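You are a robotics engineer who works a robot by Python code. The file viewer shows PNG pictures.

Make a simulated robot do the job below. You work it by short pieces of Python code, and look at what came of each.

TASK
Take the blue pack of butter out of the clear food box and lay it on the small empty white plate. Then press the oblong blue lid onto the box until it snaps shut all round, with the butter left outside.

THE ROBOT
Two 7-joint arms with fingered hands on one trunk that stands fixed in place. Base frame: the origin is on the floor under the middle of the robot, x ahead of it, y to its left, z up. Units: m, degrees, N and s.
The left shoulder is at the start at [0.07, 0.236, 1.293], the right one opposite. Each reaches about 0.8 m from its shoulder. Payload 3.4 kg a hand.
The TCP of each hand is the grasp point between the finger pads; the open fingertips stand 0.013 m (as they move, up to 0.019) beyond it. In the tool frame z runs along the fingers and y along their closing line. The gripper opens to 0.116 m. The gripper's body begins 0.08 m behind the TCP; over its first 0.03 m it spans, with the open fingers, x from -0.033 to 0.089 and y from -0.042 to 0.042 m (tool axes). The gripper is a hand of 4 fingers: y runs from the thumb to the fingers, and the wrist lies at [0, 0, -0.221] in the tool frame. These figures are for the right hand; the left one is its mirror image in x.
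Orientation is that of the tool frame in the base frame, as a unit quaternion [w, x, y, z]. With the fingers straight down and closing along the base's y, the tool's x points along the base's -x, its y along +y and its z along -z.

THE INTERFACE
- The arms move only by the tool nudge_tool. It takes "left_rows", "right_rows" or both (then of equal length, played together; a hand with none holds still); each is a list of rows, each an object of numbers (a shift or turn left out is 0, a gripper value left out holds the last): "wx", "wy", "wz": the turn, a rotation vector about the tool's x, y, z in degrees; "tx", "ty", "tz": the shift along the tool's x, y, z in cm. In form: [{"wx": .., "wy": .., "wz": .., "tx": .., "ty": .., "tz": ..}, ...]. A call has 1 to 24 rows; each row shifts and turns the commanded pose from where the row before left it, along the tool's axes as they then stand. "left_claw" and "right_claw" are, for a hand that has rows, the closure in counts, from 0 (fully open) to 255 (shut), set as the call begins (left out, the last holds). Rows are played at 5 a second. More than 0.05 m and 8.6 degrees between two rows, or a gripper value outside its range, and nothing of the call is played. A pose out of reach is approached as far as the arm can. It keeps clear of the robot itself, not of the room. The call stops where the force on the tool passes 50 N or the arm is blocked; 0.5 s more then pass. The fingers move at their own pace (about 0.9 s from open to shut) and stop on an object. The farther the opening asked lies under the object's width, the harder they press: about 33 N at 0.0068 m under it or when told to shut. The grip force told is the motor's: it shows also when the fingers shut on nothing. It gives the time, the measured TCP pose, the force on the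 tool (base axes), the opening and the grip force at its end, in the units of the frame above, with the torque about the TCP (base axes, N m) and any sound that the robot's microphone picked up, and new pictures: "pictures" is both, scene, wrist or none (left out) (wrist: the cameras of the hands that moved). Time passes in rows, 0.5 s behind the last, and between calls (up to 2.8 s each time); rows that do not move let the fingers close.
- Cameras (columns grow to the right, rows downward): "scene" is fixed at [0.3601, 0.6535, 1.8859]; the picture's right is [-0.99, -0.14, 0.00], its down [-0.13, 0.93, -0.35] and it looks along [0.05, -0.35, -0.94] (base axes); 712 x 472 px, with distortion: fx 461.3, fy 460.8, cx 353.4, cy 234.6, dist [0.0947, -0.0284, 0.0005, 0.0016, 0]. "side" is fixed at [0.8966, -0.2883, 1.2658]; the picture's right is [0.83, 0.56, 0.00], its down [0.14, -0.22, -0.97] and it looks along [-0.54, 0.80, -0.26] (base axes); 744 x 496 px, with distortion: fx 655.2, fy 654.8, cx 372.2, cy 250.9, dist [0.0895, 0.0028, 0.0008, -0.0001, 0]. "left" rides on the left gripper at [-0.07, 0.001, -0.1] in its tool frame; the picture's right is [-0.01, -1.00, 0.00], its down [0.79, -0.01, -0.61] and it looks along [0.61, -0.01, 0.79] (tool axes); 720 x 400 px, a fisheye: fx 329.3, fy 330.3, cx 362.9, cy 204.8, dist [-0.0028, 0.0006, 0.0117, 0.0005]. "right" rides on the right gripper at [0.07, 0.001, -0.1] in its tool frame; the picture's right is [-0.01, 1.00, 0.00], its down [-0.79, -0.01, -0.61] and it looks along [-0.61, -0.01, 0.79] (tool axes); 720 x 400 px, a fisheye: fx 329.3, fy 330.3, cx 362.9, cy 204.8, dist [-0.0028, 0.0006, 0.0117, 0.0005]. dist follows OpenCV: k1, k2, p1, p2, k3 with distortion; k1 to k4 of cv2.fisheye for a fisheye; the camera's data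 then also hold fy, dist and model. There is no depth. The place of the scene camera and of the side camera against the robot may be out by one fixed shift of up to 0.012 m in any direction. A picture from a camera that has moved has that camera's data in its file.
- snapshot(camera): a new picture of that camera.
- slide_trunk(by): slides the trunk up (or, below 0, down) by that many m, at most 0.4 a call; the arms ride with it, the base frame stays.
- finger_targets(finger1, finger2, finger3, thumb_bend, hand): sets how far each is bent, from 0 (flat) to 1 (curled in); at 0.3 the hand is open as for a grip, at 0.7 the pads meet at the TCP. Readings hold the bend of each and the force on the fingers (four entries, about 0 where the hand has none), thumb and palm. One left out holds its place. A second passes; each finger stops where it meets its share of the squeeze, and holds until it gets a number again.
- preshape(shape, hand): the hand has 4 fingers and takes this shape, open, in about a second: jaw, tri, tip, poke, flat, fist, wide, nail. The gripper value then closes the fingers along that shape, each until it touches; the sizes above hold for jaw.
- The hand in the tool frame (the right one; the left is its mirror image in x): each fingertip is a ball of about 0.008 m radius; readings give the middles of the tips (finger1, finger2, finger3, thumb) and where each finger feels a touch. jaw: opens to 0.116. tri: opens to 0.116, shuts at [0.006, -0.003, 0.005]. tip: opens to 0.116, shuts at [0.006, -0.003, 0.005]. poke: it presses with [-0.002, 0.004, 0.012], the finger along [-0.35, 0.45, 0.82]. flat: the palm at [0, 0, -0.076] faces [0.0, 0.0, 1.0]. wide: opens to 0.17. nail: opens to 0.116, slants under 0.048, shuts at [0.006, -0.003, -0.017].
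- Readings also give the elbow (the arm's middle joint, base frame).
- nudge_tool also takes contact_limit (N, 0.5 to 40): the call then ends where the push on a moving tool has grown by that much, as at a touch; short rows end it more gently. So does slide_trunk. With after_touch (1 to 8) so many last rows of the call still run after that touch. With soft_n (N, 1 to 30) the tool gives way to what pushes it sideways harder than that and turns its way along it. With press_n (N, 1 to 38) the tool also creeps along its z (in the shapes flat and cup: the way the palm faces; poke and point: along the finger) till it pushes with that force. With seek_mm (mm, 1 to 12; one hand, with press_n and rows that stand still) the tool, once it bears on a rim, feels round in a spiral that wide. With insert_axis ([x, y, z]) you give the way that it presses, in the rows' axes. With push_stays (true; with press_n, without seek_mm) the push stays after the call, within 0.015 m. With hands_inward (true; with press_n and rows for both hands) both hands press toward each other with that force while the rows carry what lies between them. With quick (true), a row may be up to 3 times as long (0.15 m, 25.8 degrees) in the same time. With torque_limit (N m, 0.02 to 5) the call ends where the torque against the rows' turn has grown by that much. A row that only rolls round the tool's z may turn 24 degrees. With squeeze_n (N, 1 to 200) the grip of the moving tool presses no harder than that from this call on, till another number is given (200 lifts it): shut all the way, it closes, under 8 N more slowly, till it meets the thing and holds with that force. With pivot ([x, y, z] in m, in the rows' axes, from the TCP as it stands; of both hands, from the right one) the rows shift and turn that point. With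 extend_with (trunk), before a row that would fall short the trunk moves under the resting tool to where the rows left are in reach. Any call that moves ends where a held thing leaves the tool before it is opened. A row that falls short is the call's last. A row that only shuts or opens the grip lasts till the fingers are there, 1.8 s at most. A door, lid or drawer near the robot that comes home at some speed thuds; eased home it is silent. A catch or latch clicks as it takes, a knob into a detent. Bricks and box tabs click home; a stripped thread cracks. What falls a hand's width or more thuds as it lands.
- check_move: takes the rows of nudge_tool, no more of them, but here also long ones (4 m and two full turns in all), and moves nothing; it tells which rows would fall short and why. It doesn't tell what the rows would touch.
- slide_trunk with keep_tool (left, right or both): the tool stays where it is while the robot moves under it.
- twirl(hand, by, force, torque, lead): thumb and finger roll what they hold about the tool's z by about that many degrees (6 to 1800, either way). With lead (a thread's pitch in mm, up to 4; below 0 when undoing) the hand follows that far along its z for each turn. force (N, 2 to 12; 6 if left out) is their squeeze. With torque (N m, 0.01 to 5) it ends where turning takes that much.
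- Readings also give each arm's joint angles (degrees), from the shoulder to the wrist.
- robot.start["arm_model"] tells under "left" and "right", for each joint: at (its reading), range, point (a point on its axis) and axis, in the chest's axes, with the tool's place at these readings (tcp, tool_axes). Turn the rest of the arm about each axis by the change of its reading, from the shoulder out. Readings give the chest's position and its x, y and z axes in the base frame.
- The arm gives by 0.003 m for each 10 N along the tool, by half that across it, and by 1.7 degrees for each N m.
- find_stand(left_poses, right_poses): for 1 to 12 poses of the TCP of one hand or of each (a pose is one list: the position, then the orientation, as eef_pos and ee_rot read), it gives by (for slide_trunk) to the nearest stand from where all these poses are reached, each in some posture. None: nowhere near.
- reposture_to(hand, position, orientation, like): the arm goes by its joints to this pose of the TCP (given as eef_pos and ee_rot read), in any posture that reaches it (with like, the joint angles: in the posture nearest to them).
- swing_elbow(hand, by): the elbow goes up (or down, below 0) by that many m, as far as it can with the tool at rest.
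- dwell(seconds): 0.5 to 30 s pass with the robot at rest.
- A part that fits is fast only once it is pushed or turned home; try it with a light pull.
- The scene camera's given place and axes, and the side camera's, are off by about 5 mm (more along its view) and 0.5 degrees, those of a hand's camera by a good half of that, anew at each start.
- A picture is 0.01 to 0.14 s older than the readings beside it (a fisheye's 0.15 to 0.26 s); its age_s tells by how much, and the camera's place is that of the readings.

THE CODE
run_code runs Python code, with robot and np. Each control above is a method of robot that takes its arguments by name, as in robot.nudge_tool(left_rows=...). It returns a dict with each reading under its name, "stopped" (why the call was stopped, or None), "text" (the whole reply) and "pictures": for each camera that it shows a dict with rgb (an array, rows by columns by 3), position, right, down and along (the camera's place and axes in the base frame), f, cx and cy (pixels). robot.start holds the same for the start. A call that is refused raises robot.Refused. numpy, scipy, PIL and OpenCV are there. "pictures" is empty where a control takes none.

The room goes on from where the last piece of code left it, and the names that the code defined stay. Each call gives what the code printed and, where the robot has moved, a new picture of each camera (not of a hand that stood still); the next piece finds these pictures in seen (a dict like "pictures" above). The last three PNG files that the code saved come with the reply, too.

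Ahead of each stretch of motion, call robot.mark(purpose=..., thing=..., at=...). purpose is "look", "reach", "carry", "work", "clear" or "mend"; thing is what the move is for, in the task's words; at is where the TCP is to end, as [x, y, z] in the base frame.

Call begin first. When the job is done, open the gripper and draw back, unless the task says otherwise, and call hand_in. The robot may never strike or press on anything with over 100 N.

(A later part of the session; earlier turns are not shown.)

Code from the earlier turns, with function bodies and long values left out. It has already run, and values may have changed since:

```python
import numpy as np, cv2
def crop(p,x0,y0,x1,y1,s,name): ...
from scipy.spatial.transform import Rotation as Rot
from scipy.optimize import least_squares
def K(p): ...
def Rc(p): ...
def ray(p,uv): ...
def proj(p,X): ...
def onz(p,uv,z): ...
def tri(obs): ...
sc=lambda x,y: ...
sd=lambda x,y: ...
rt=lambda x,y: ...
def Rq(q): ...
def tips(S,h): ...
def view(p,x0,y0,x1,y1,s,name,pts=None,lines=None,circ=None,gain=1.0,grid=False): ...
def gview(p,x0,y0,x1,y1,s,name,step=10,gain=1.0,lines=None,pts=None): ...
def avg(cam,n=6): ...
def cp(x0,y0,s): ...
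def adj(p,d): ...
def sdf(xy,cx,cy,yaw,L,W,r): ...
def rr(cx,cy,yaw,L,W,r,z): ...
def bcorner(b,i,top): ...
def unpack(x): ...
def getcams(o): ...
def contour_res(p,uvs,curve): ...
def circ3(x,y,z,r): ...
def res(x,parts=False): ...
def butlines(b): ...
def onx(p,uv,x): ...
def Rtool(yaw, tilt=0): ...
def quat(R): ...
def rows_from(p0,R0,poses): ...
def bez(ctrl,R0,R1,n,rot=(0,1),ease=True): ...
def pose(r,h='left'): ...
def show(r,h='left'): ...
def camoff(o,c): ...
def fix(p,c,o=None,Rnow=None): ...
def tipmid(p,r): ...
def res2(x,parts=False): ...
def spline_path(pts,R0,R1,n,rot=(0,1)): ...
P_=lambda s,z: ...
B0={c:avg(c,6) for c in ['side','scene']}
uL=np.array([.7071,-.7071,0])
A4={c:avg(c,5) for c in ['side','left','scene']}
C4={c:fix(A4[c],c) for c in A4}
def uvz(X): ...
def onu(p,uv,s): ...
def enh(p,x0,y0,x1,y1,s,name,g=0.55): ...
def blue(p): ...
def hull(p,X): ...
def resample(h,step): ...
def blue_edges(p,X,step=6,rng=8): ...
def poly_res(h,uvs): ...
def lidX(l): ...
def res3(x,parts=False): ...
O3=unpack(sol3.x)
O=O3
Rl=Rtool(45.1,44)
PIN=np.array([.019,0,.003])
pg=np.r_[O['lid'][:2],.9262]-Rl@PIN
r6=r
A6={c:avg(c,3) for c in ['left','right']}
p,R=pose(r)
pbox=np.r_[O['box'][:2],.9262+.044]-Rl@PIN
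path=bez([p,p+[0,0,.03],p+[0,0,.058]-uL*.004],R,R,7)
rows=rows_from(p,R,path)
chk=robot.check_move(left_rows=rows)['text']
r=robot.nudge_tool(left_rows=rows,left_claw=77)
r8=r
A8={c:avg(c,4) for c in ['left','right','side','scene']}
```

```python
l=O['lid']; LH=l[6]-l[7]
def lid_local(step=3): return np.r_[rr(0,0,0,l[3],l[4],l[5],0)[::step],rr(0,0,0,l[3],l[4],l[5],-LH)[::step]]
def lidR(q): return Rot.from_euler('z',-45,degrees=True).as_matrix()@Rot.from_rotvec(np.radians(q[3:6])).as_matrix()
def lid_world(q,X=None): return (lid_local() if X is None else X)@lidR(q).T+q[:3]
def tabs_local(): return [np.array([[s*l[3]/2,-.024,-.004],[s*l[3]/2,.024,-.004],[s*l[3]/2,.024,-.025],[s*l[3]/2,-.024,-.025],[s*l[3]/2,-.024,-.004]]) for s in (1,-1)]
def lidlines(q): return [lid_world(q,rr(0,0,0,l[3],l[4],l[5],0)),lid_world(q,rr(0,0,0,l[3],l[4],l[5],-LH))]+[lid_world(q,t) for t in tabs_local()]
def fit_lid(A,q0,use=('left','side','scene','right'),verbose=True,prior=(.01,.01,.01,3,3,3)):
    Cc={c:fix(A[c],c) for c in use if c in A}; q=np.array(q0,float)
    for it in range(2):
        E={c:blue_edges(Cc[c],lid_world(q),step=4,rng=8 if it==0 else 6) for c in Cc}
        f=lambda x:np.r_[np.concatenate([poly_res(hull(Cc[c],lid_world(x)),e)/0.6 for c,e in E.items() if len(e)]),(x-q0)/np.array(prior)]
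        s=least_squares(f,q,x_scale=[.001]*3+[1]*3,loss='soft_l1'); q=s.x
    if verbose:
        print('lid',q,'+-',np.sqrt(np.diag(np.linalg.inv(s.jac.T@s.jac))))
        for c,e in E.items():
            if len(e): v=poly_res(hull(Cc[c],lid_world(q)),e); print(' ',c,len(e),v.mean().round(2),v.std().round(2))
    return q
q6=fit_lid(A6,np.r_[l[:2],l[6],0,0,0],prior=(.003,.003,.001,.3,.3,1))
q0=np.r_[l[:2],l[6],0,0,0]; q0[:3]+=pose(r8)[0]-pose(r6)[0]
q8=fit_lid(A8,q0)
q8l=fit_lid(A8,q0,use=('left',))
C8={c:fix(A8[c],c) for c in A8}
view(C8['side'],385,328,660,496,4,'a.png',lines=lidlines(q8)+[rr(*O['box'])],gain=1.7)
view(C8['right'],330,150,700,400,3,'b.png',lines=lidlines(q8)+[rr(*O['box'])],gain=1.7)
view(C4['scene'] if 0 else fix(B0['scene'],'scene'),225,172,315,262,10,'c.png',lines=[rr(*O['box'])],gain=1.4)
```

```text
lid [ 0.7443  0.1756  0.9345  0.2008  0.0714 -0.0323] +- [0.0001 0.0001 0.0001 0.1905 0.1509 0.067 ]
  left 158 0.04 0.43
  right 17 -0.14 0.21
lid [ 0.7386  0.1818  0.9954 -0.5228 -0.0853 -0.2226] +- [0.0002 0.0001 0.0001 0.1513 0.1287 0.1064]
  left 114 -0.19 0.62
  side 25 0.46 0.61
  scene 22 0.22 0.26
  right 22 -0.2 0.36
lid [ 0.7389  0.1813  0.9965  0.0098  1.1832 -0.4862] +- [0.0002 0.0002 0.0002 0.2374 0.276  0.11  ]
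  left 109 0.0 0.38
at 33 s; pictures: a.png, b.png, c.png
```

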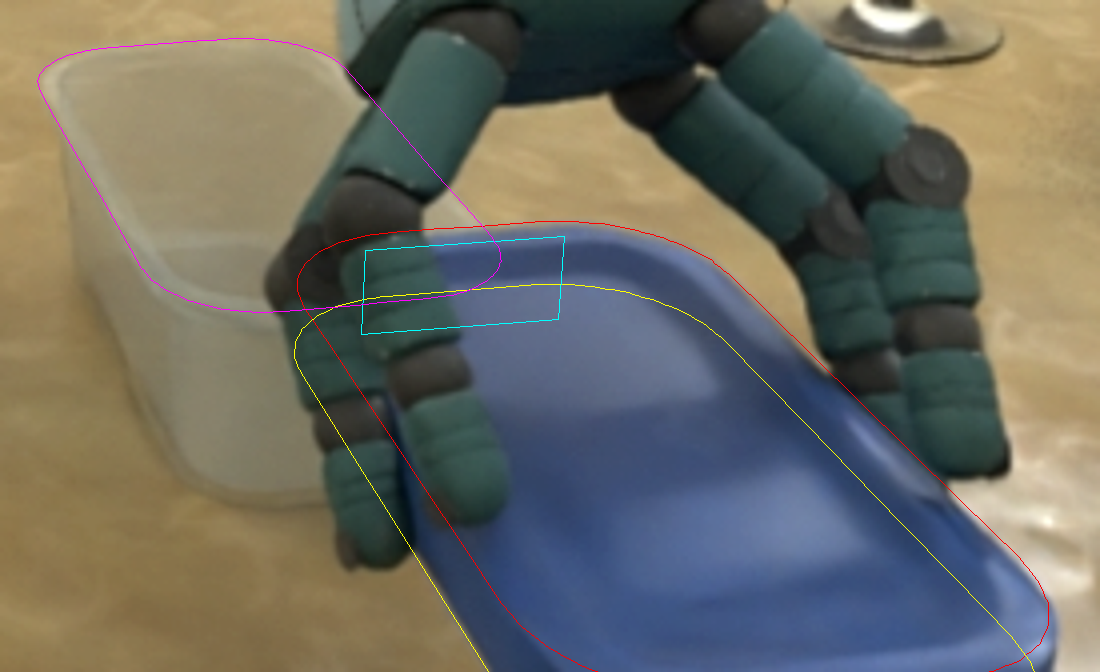

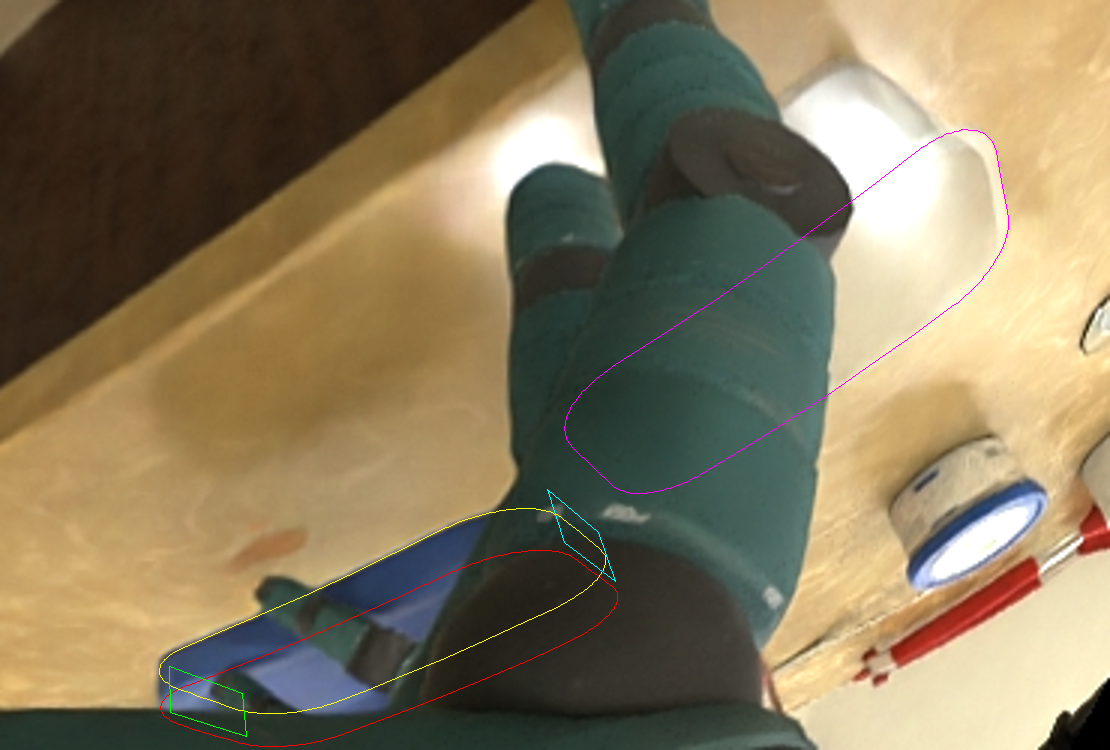

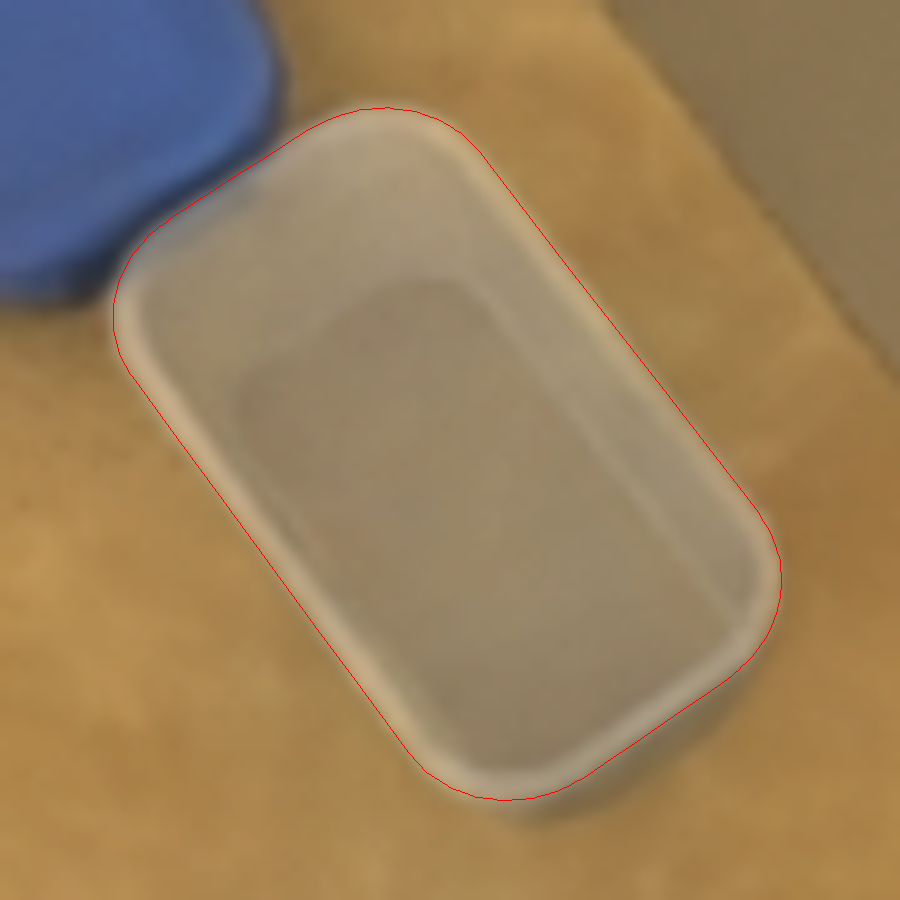

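```python
p,R=pose(r)
d=np.r_[O['box'][:2]-np.array([.7387,.1817]),0]
Rz=Rot.from_euler('z',0.4,degrees=True).as_matrix()
end=p+d+[0,0,.006]
path=bez([p,p+[0,0,.03]+d*.03,p+d*.5+[0,0,.03],p+d*.97+[0,0,.03],end],R,Rz@R,12)
rows=rows_from(p,R,path)
print(np.array([q for q,_ in path]))
chk=robot.check_move(left_rows=rows)['text']; print(chk)
if chk.startswith('every'):
    robot.mark(purpose='carry',thing='oblong blue lid',at=[float(v) for v in end-[0,0,.025]])
    r=robot.nudge_tool(left_rows=rows)
    show(r); print(r.get('left_touch'))
    r9=r; A9={c:avg(c,4) for c in ['left','right','side','scene']}
    q0=q8.copy(); q0[:3]+=pose(r9)[0]-pose(r8)[0]
    q9=fit_lid(A9,q0); q9l=fit_lid(A9,q0,use=('left',))
    C9={c:fix(A9[c],c) for c in A9}
    view(C9['side'],370,280,540,465,6,'a.png',lines=lidlines(q9)+[rr(*O['box'])],gain=1.7)
    view(C9['side'],370,280,540,465,6,'b.png',gain=1.9)
    view(C9['right'],480,150,720,380,4,'c.png',lines=lidlines(q9)+[rr(*O['box'])],gain=1.4)
```

```text
[[0.746  0.1726 1.0037]
 [0.7386 0.1786 1.0112]
 [0.7266 0.1882 1.0169]
 [0.7118 0.2002 1.0207]
 [0.6951 0.2137 1.023 ]
 [0.6776 0.2278 1.0239]
 [0.66   0.242  1.0236]
 [0.6433 0.2555 1.0222]
 [0.6283 0.2676 1.0194]
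 [0.616  0.2775 1.0152]
 [0.6077 0.2842 1.0092]
 [0.6049 0.2865 1.0033]]
every row is in reach
left fingertips at the last pose, as now bent (base frame): [[0.652, 0.309, 1.013], [0.637, 0.333, 0.987], [0.56, 0.256, 0.987], [0.584, 0.242, 1.013]]
stopped None t 36.1
pos [0.6059 0.2877 1.003 ] yaw 45.15 z [ 0.4927 -0.4885 -0.7201]
ft_force [1.0, -0.5, -0.3]
ft_torque [0.02, 0.01, 0.02]
finger_gap 0.0818
grasp_force 0.0
bend [0.42, 0.39, 0.38, 0.43]
finger forces [0.0, 27.4, 27.5, 0.1, 0.0, 0.0]
fingertips [[-0.0185, 0.0474, 0.0046], [0.0193, 0.0541, 0.0042], [0.0182, -0.0542, 0.0039], [-0.0189, -0.0488, 0.0043]]
joint angles [68.5, 64.2, -55.9, 89.0, -81.7, 63.7, -116.2]
elbow [0.2074, 0.4715, 1.0952]
{"left joints allow a turn about the tool's z of": [50.0, -290.0], 'trunk travel left (down, up)': [-0.638, 0.302], 'chest position': [0.0032, 0.0012, 1.1313]}
[None, [0.0194, 0.0489, 0.0024], [0.0184, -0.0491, 0.0028], None]
lid [0.5954 0.2966 1.0008 0.2407 0.5356 0.0981] +- [0.0001 0.0001 0.0001 0.1837 0.1237 0.074 ]
  left 121 0.05 0.42
  side 22 0.22 0.56
  scene 20 0.04 0.42
  right 25 -0.32 0.99
lid [ 0.5959  0.2962  1.0009  0.3172  1.1685 -0.0471] +- [0.0002 0.0002 0.0002 0.2342 0.2546 0.103 ]
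  left 119 0.0 0.39
at 36 s; pictures: scene, left, side, a.png, b.png, c.png
```

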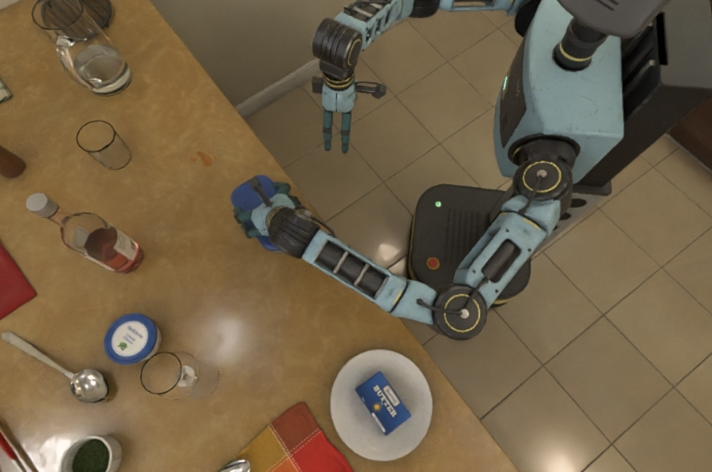

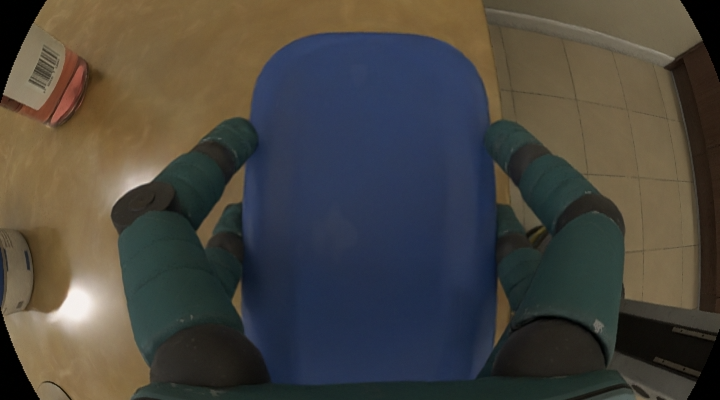

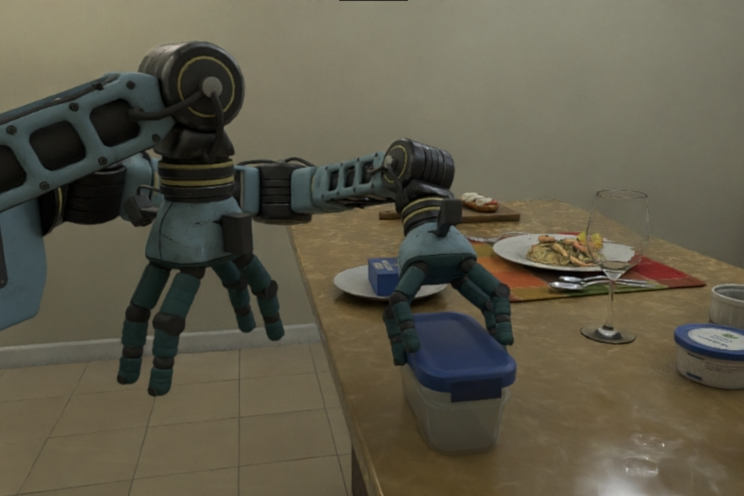

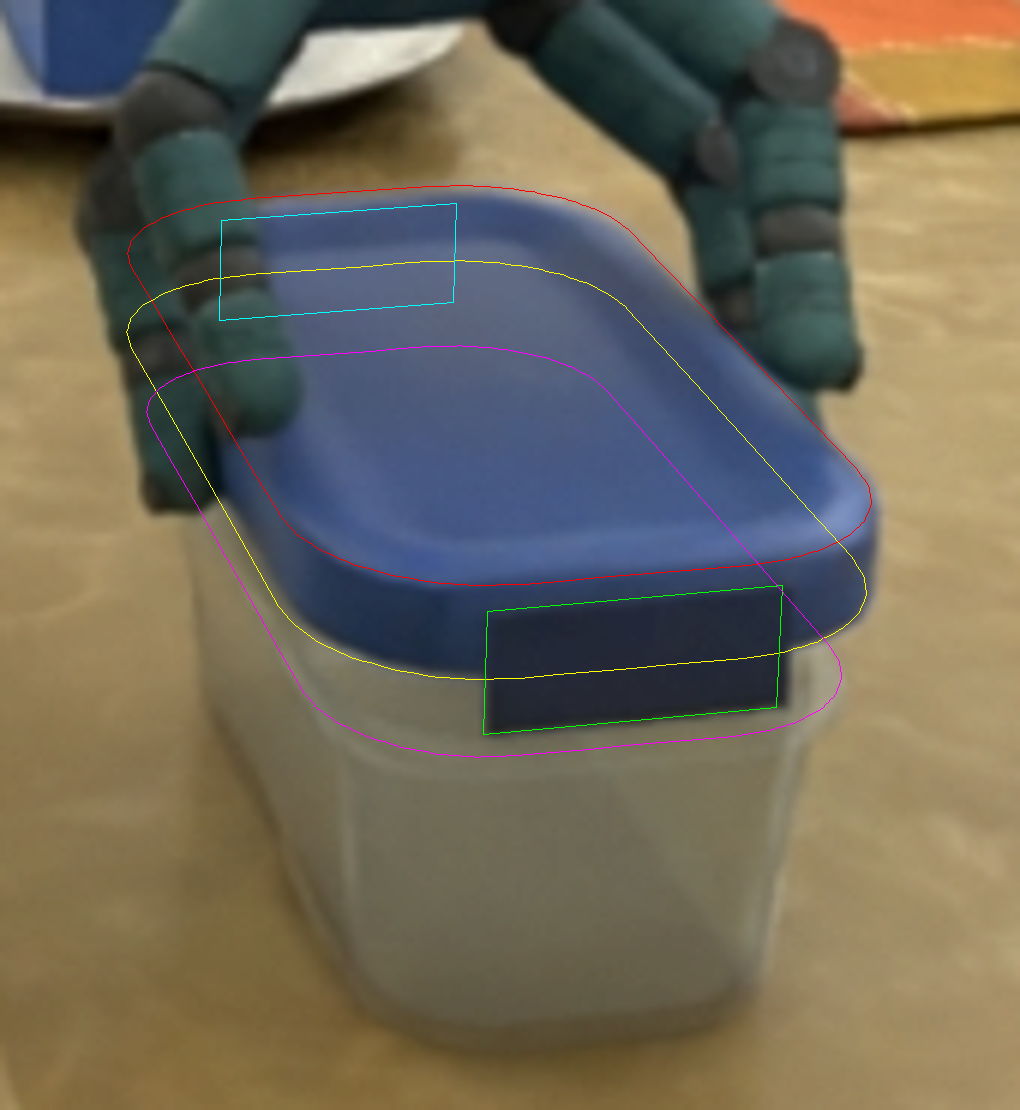

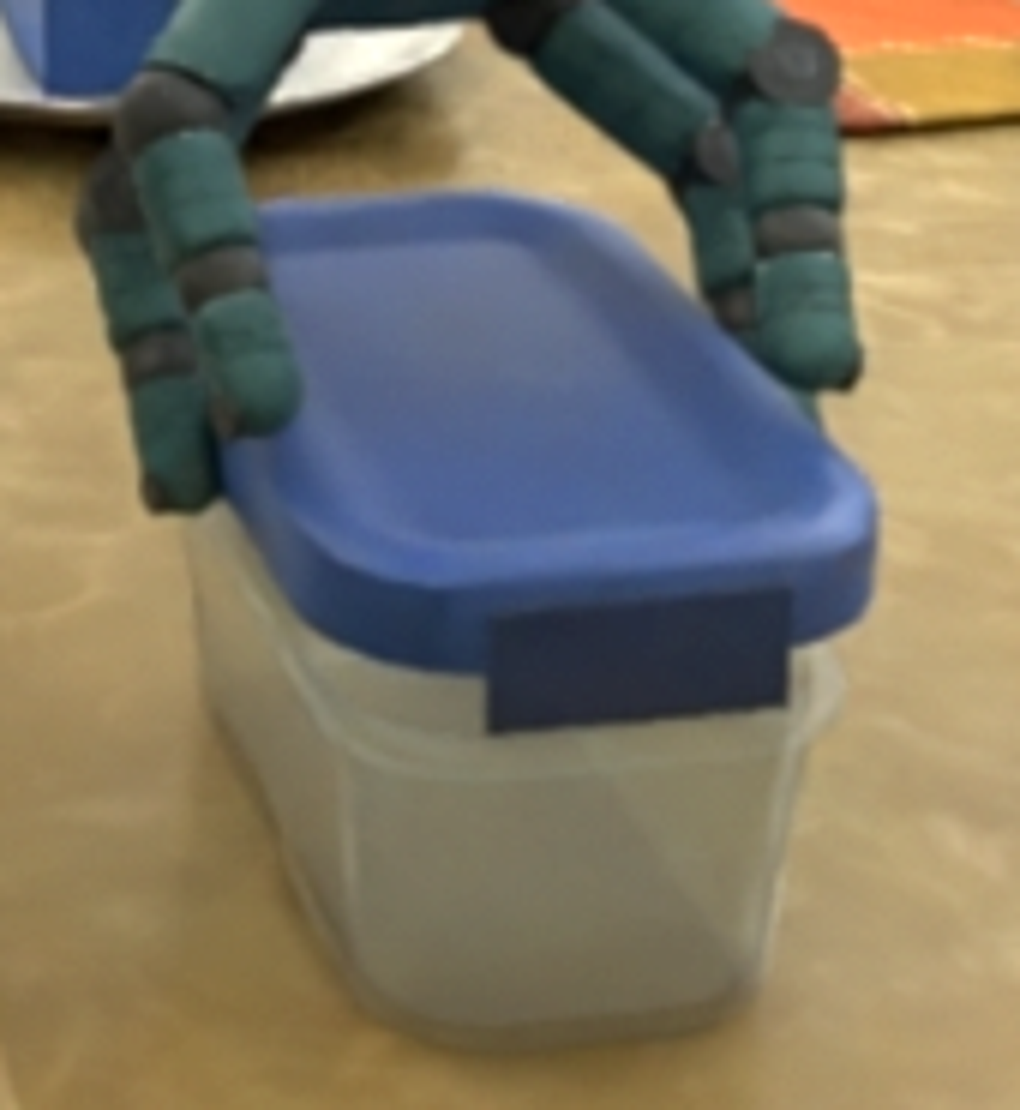

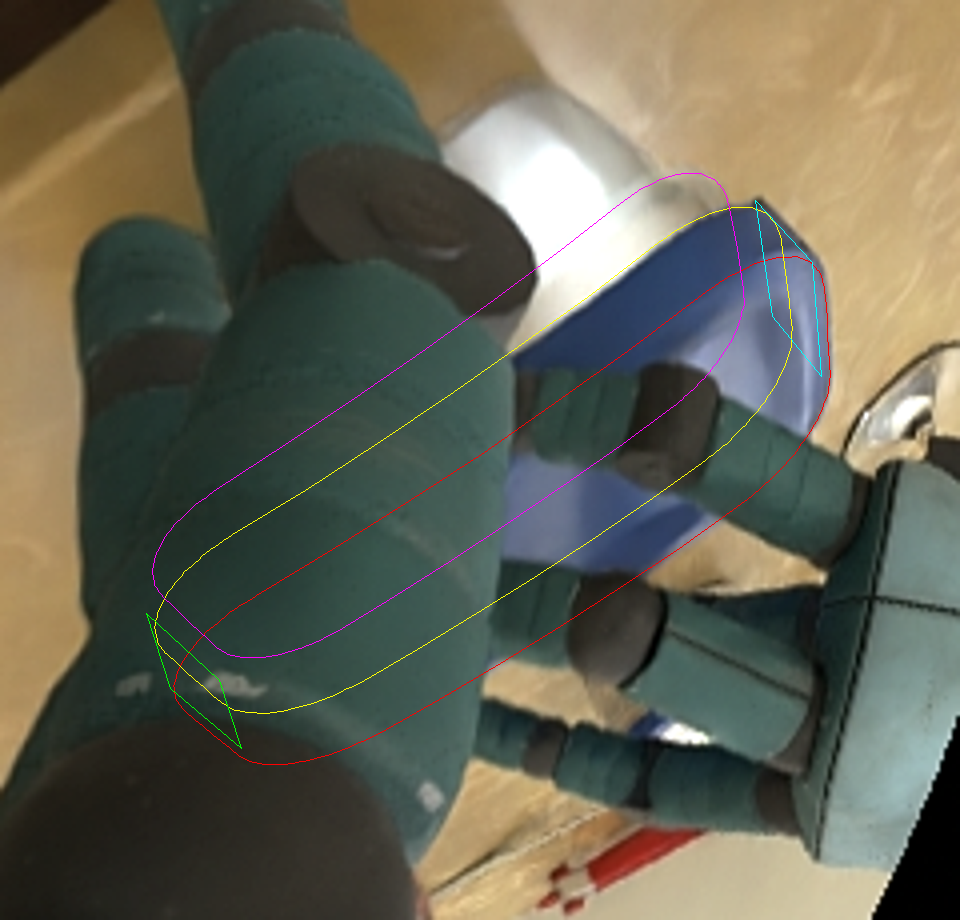

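```python
p,R=pose(r)
hs=np.cumsum([.004,.004,.003,.003,.003,.003,.002,.002,.002,.002,.002,.002])
path=[(p+[0,.0005,-h],R) for h in hs]
robot.mark(purpose='carry',thing='oblong blue lid',at=[float(v) for v in p+[0,.0005,-.025]])
r=robot.nudge_tool(left_rows=rows_from(p,R,path),contact_limit=8)
show(r); print(r.get('left_touch'))
def look_lid(qprev,rprev,rnow,dq=None):
    A={c:avg(c,4) for c in ['left','right','side','scene']}
    q0=qprev.copy()
    if rprev is not None: q0[:3]+=pose(rnow)[0]-pose(rprev)[0]
    q=fit_lid(A,q0); Cc={c:fix(A[c],c) for c in A}
    view(Cc['side'],370,295,540,465,6,'a.png',lines=lidlines(q)+[rr(*O['box'])],gain=1.7)
    view(Cc['side'],370,295,540,465,6,'b.png',gain=1.9)
    view(Cc['right'],540,150,720,330,5,'c.png',lines=lidlines(q)+[rr(*O['box'])],gain=1.4)
    return A,q
r10=r; A10,q10=look_lid(q9,r9,r10)
```

```text
stopped stopped in row 8 (left hand): the force on the tool changed by as much as was asked; the commanded pose now lies on the row's line, as far along as the tool got t 38.1
pos [0.6062 0.2877 0.9878] yaw 45.25 z [ 0.4933 -0.4882 -0.7199]
ft_force [0.1, 0.0, 2.0]
ft_torque [-0.05, 0.06, -0.03]
finger_gap 0.0818
grasp_force 0.0
bend [0.42, 0.39, 0.38, 0.43]
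finger forces [0.0, 27.8, 27.6, 0.0, 0.0, 0.0]
fingertips [[-0.0185, 0.0474, 0.0046], [0.0193, 0.0541, 0.0042], [0.0182, -0.0542, 0.0039], [-0.0189, -0.0488, 0.0043]]
joint angles [66.7, 64.3, -56.2, 89.0, -81.7, 62.0, -117.0]
elbow [0.205, 0.4723, 1.0898]
{"left joints allow a turn about the tool's z of": [50.0, -290.0], 'trunk travel left (down, up)': [-0.638, 0.302], 'chest position': [0.0028, 0.0011, 1.1312], 'stopped in row 8 (left hand)': "the force on the tool changed by as much as was asked; the commanded pose now lies on the row's line, as far along as the tool got"}
[None, [0.0198, 0.0487, 0.0017], [0.019, -0.0495, 0.0023], None]
lid [0.5955 0.2981 0.9864 0.1163 0.0868 0.1976] +- [0.0001 0.0001 0.0001 0.2042 0.1303 0.0813]
  left 121 -0.03 0.43
  side 24 0.34 0.63
  scene 20 -0.04 0.29
  right 21 -0.22 0.46
at 38 s; pictures: scene, left, side, a.png, b.png, c.png
```

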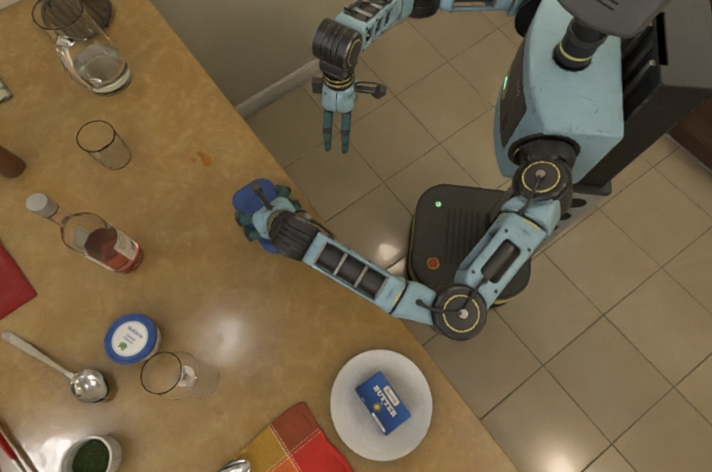

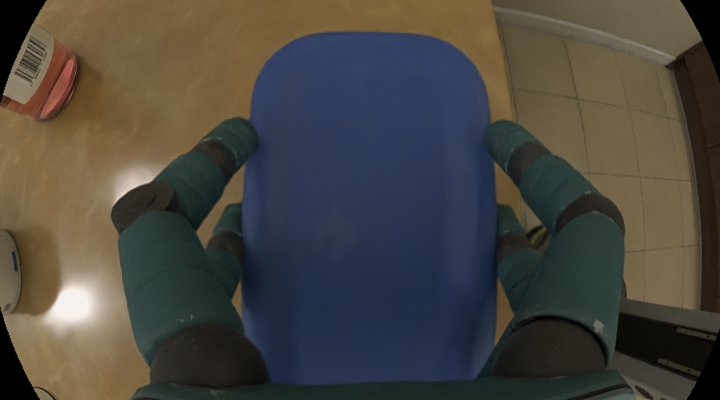

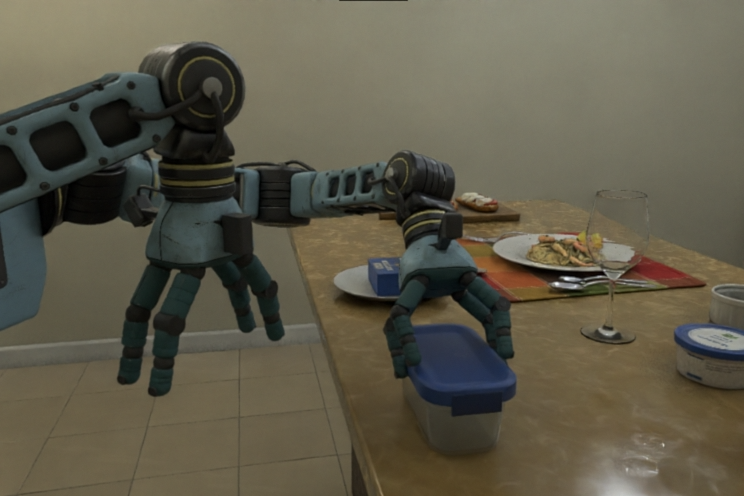

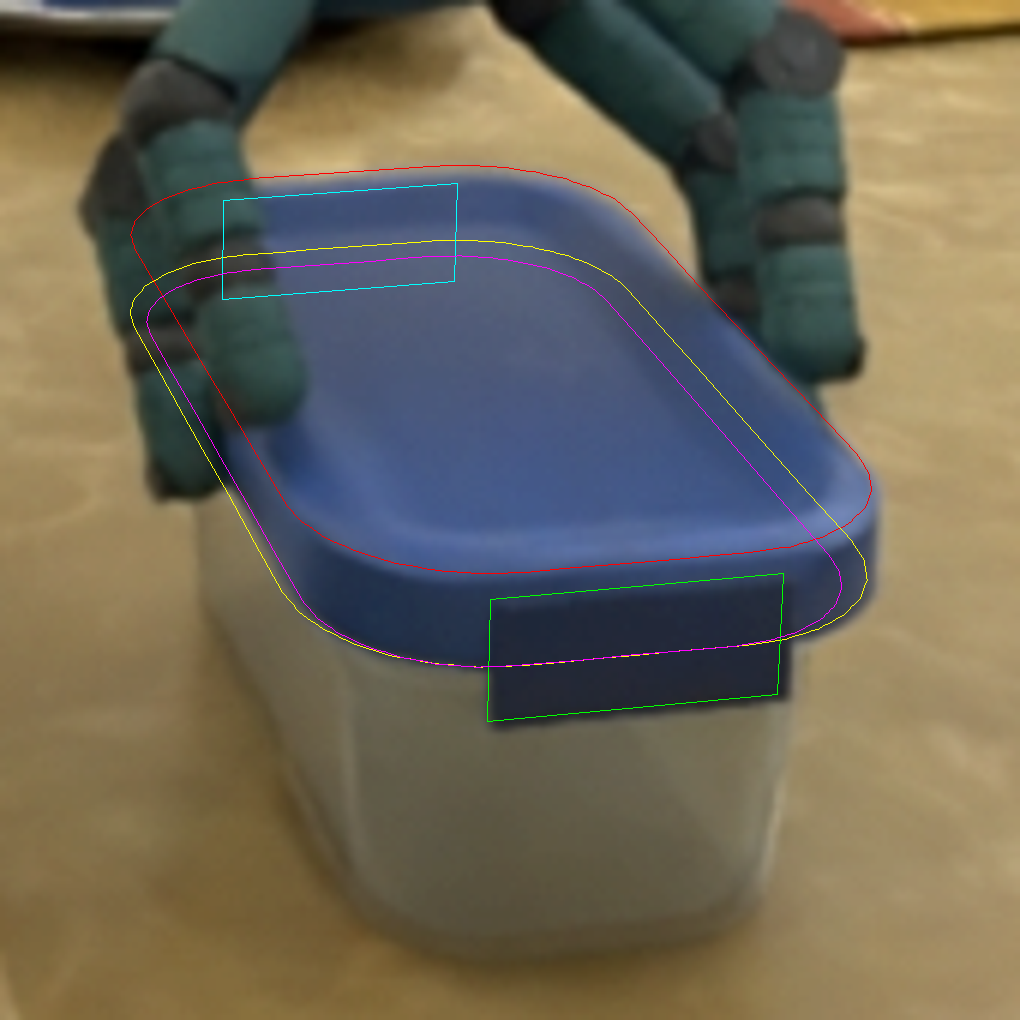

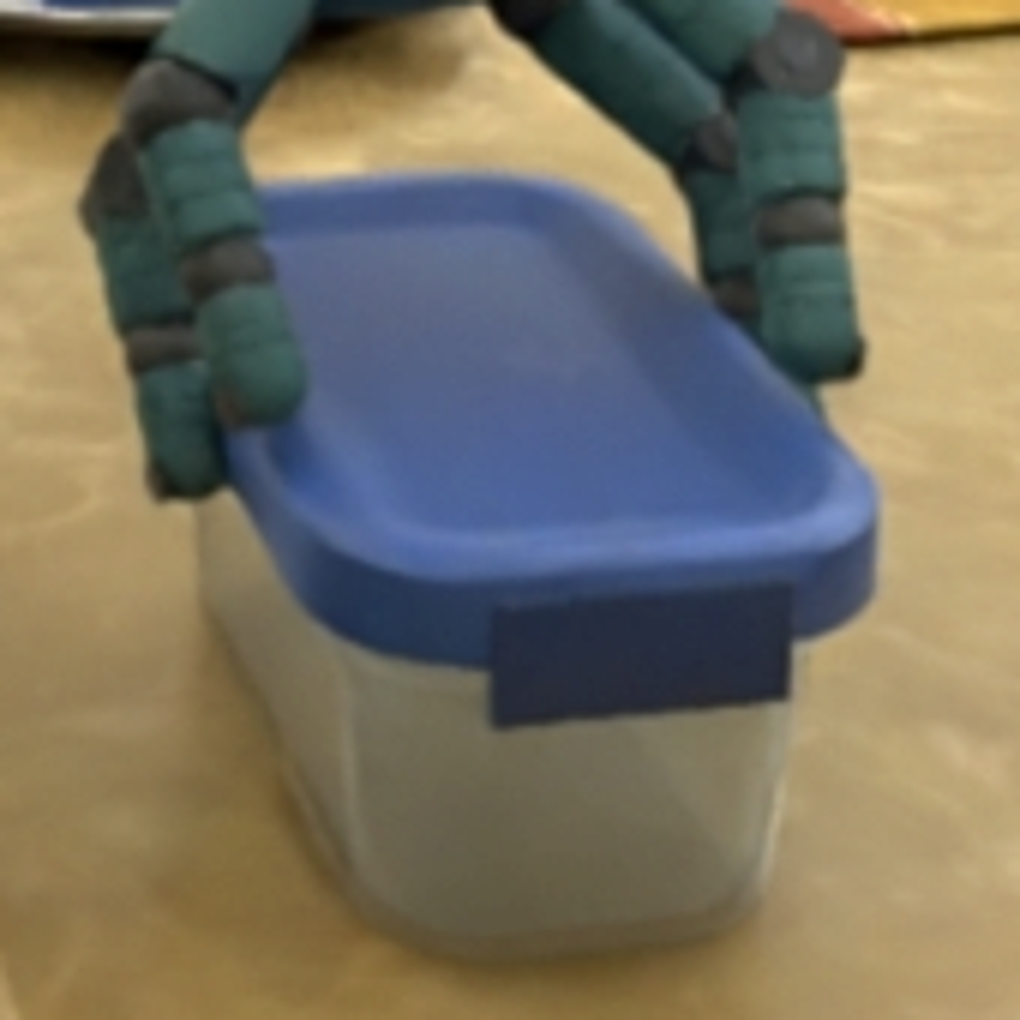

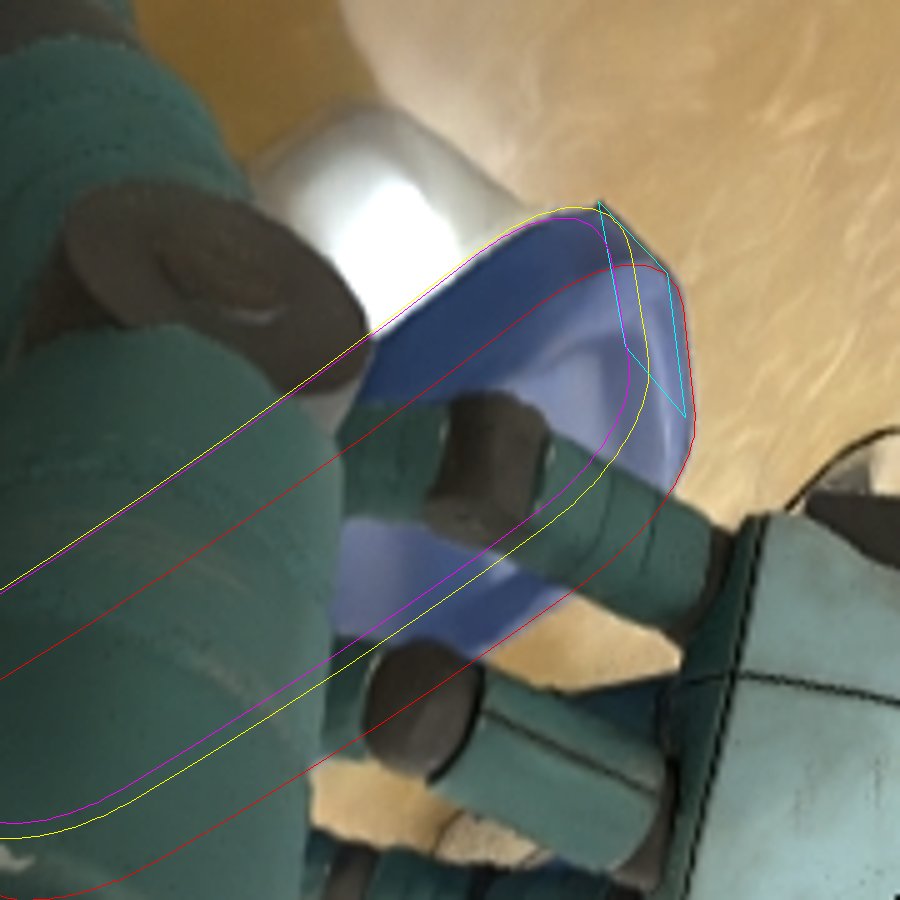

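```python
p,R=pose(r)
ax=R.T@np.array([0,0,-1.])
robot.mark(purpose='work',thing='oblong blue lid',at=[float(v) for v in p+[0,0,-.008]])
r=robot.nudge_tool(left_rows=[{}]*7,press_n=30,insert_axis=[float(v) for v in ax])
show(r); print(r.get('left_touch')); print(r['text'][-600:])
r11=r; A11,q11=look_lid(q10,r10,r11)
```

```text
stopped None t 39.7
pos [0.6053 0.2878 0.9848] yaw 45.1 z [ 0.4913 -0.4948 -0.7168]
ft_force [4.8, 0.7, 28.4]
ft_torque [-0.1, 0.64, -0.14]
finger_gap 0.082
grasp_force 0.1
bend [0.42, 0.39, 0.39, 0.43]
finger forces [0.0, 30.3, 26.9, 0.0, 1.0, 0.0]
fingertips [[-0.0185, 0.0474, 0.0046], [0.0193, 0.0541, 0.0042], [0.0182, -0.0542, 0.0039], [-0.0189, -0.0488, 0.0043]]
joint angles [66.0, 63.9, -56.1, 87.9, -81.2, 61.7, -118.1]
elbow [0.202, 0.4699, 1.0898]
{"left joints allow a turn about the tool's z of": [50.0, -290.0], 'trunk travel left (down, up)': [-0.638, 0.302], 'chest position': [0.0009, -0.0, 1.1316]}
[None, [0.018, 0.0488, -0.0171], [0.018, -0.0485, 0.0024], [-0.0144, -0.0481, 0.0091]]
right_finger_gap: 0.1156
right_grasp_force: 0.1
right_shape: jaw
right_bend: [0.3, 0.3, 0.3, 0.3]
right_finger forces: [0.1, 0.0, 0.1, 0.0, 0.0, 0.0]
right_fingertips: [[0.0187, 0.0662, 0.0051], [-0.0183, 0.0665, 0.0051], [-0.0189, -0.0661, 0.0053], [0.0192, -0.0658, 0.0053]]
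right_joint angles: [93.6, -7.2, -68.1, 62.3, 83.0, -110.6, -21.1]
right_elbow: [0.3371, -0.178, 1.1558]
left joints allow a turn about the tool's z of: [50.0, -290.0]
trunk travel left (down, up): [-0.638, 0.302]
chest position: [0.0009, -0.0, 1.1316]
chest axes: [[1.0, 0.0, -0.0001], [0.0, 1.0, 0.0], [0.0001, 0.0, 1.0]]
lid [ 0.5958  0.2981  0.9848 -1.4165  0.3941  0.3077] +- [0.0001 0.0001 0.0001 0.1916 0.1072 0.0753]
  left 113 -0.1 0.45
  side 22 -0.06 0.34
  scene 19 -0.1 0.24
  right 20 0.77 0.63
at 40 s; pictures: scene, left, side, a.png, b.png, c.png
```

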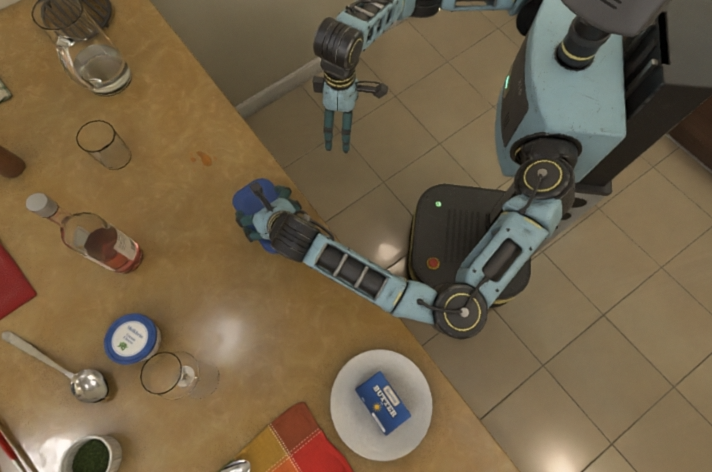

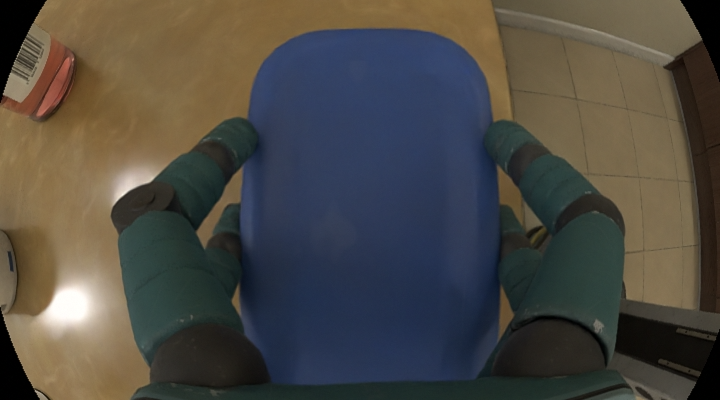

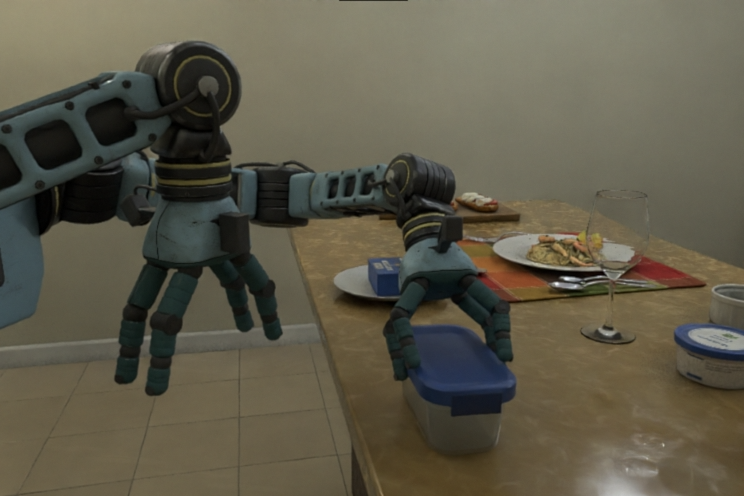

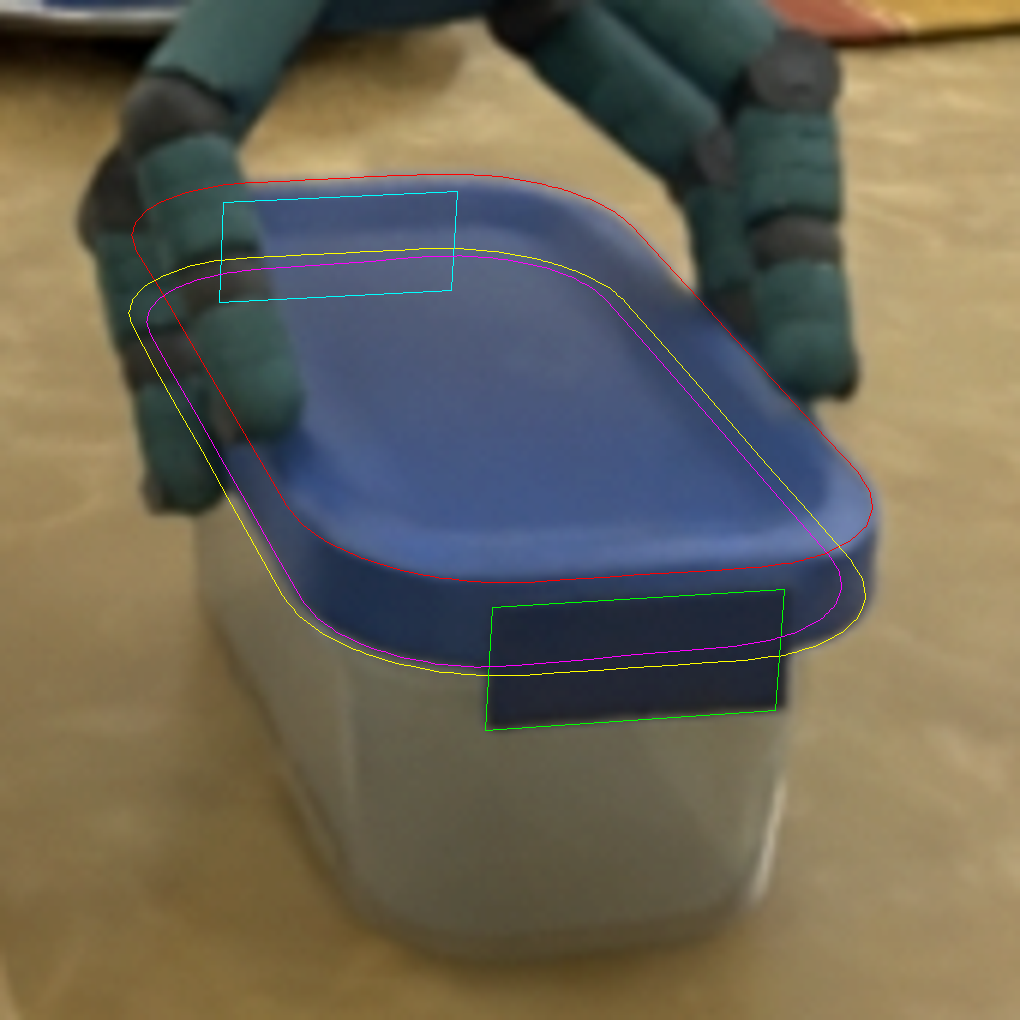

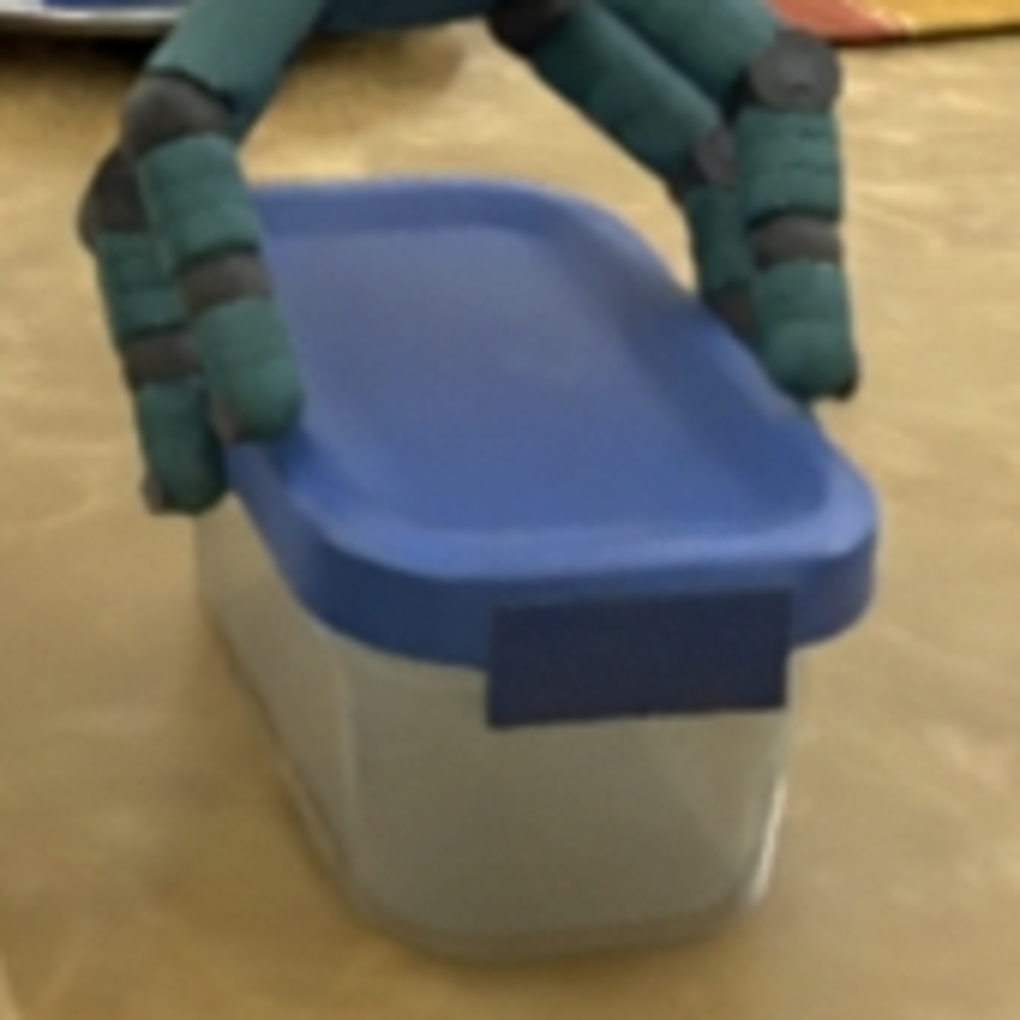

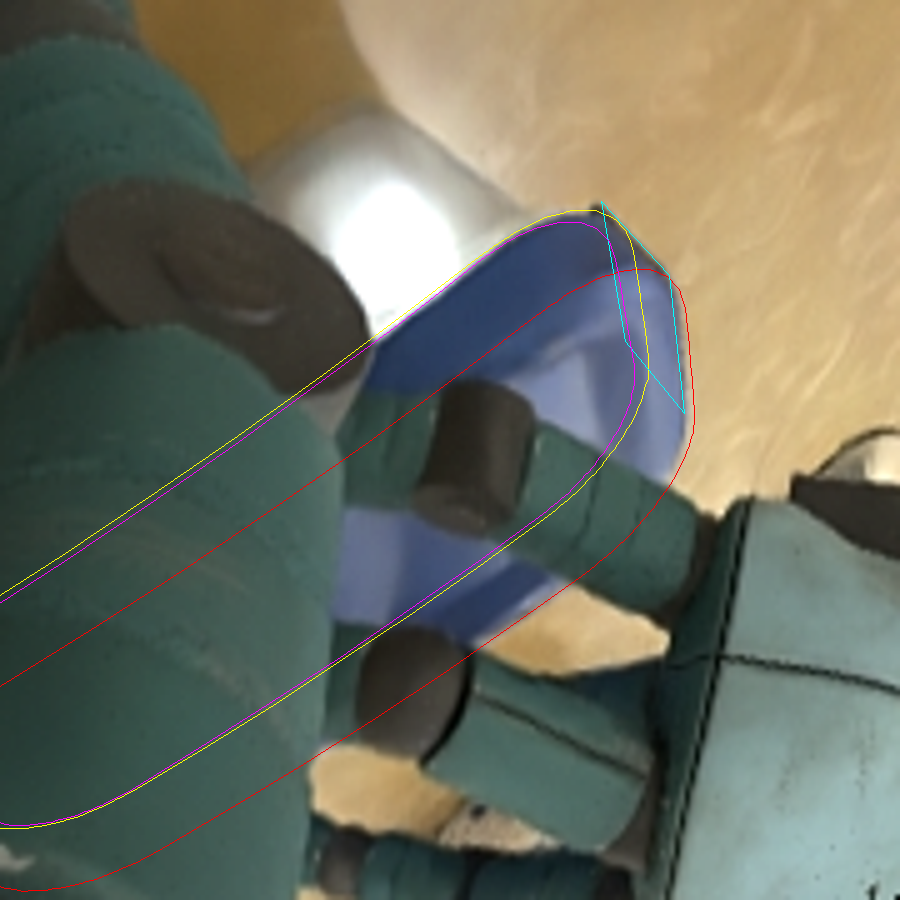

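```python
def stretch(p,x0,y0,x1,y1,mode='sat'):
    a=p['rgb'].astype(float)
    f=(a[...,2]/(a[...,0]+1)) if mode=='sat' else a.mean(2)
    lo,hi=np.percentile(f[y0:y1,x0:x1],[2,90]); g=np.clip((f-lo)/(hi-lo),0,1)*255
    q=dict(p); q['rgb']=np.repeat(g[...,None],3,2).astype(np.uint8); return q
S4=dict(A4['side']); S4['rgb']=((A4['side']['rgb'].astype(float)*5+B0['side']['rgb'].astype(float)*6)/11).round().astype(np.uint8); S4=fix(S4,'side')
gview(stretch(S4,385,328,525,440),385,328,525,462,8,'a.png',lines=[rr(*O['box'])])
gview(stretch(S4,385,328,525,440,'lum'),385,328,525,462,8,'b.png')
gview(stretch(fix(A11['side'],'side'),385,410,525,462),385,328,525,462,8,'c.png',lines=[rr(*O['box'])])
```

```text
at 40 s; pictures: a.png, b.png, c.png
```

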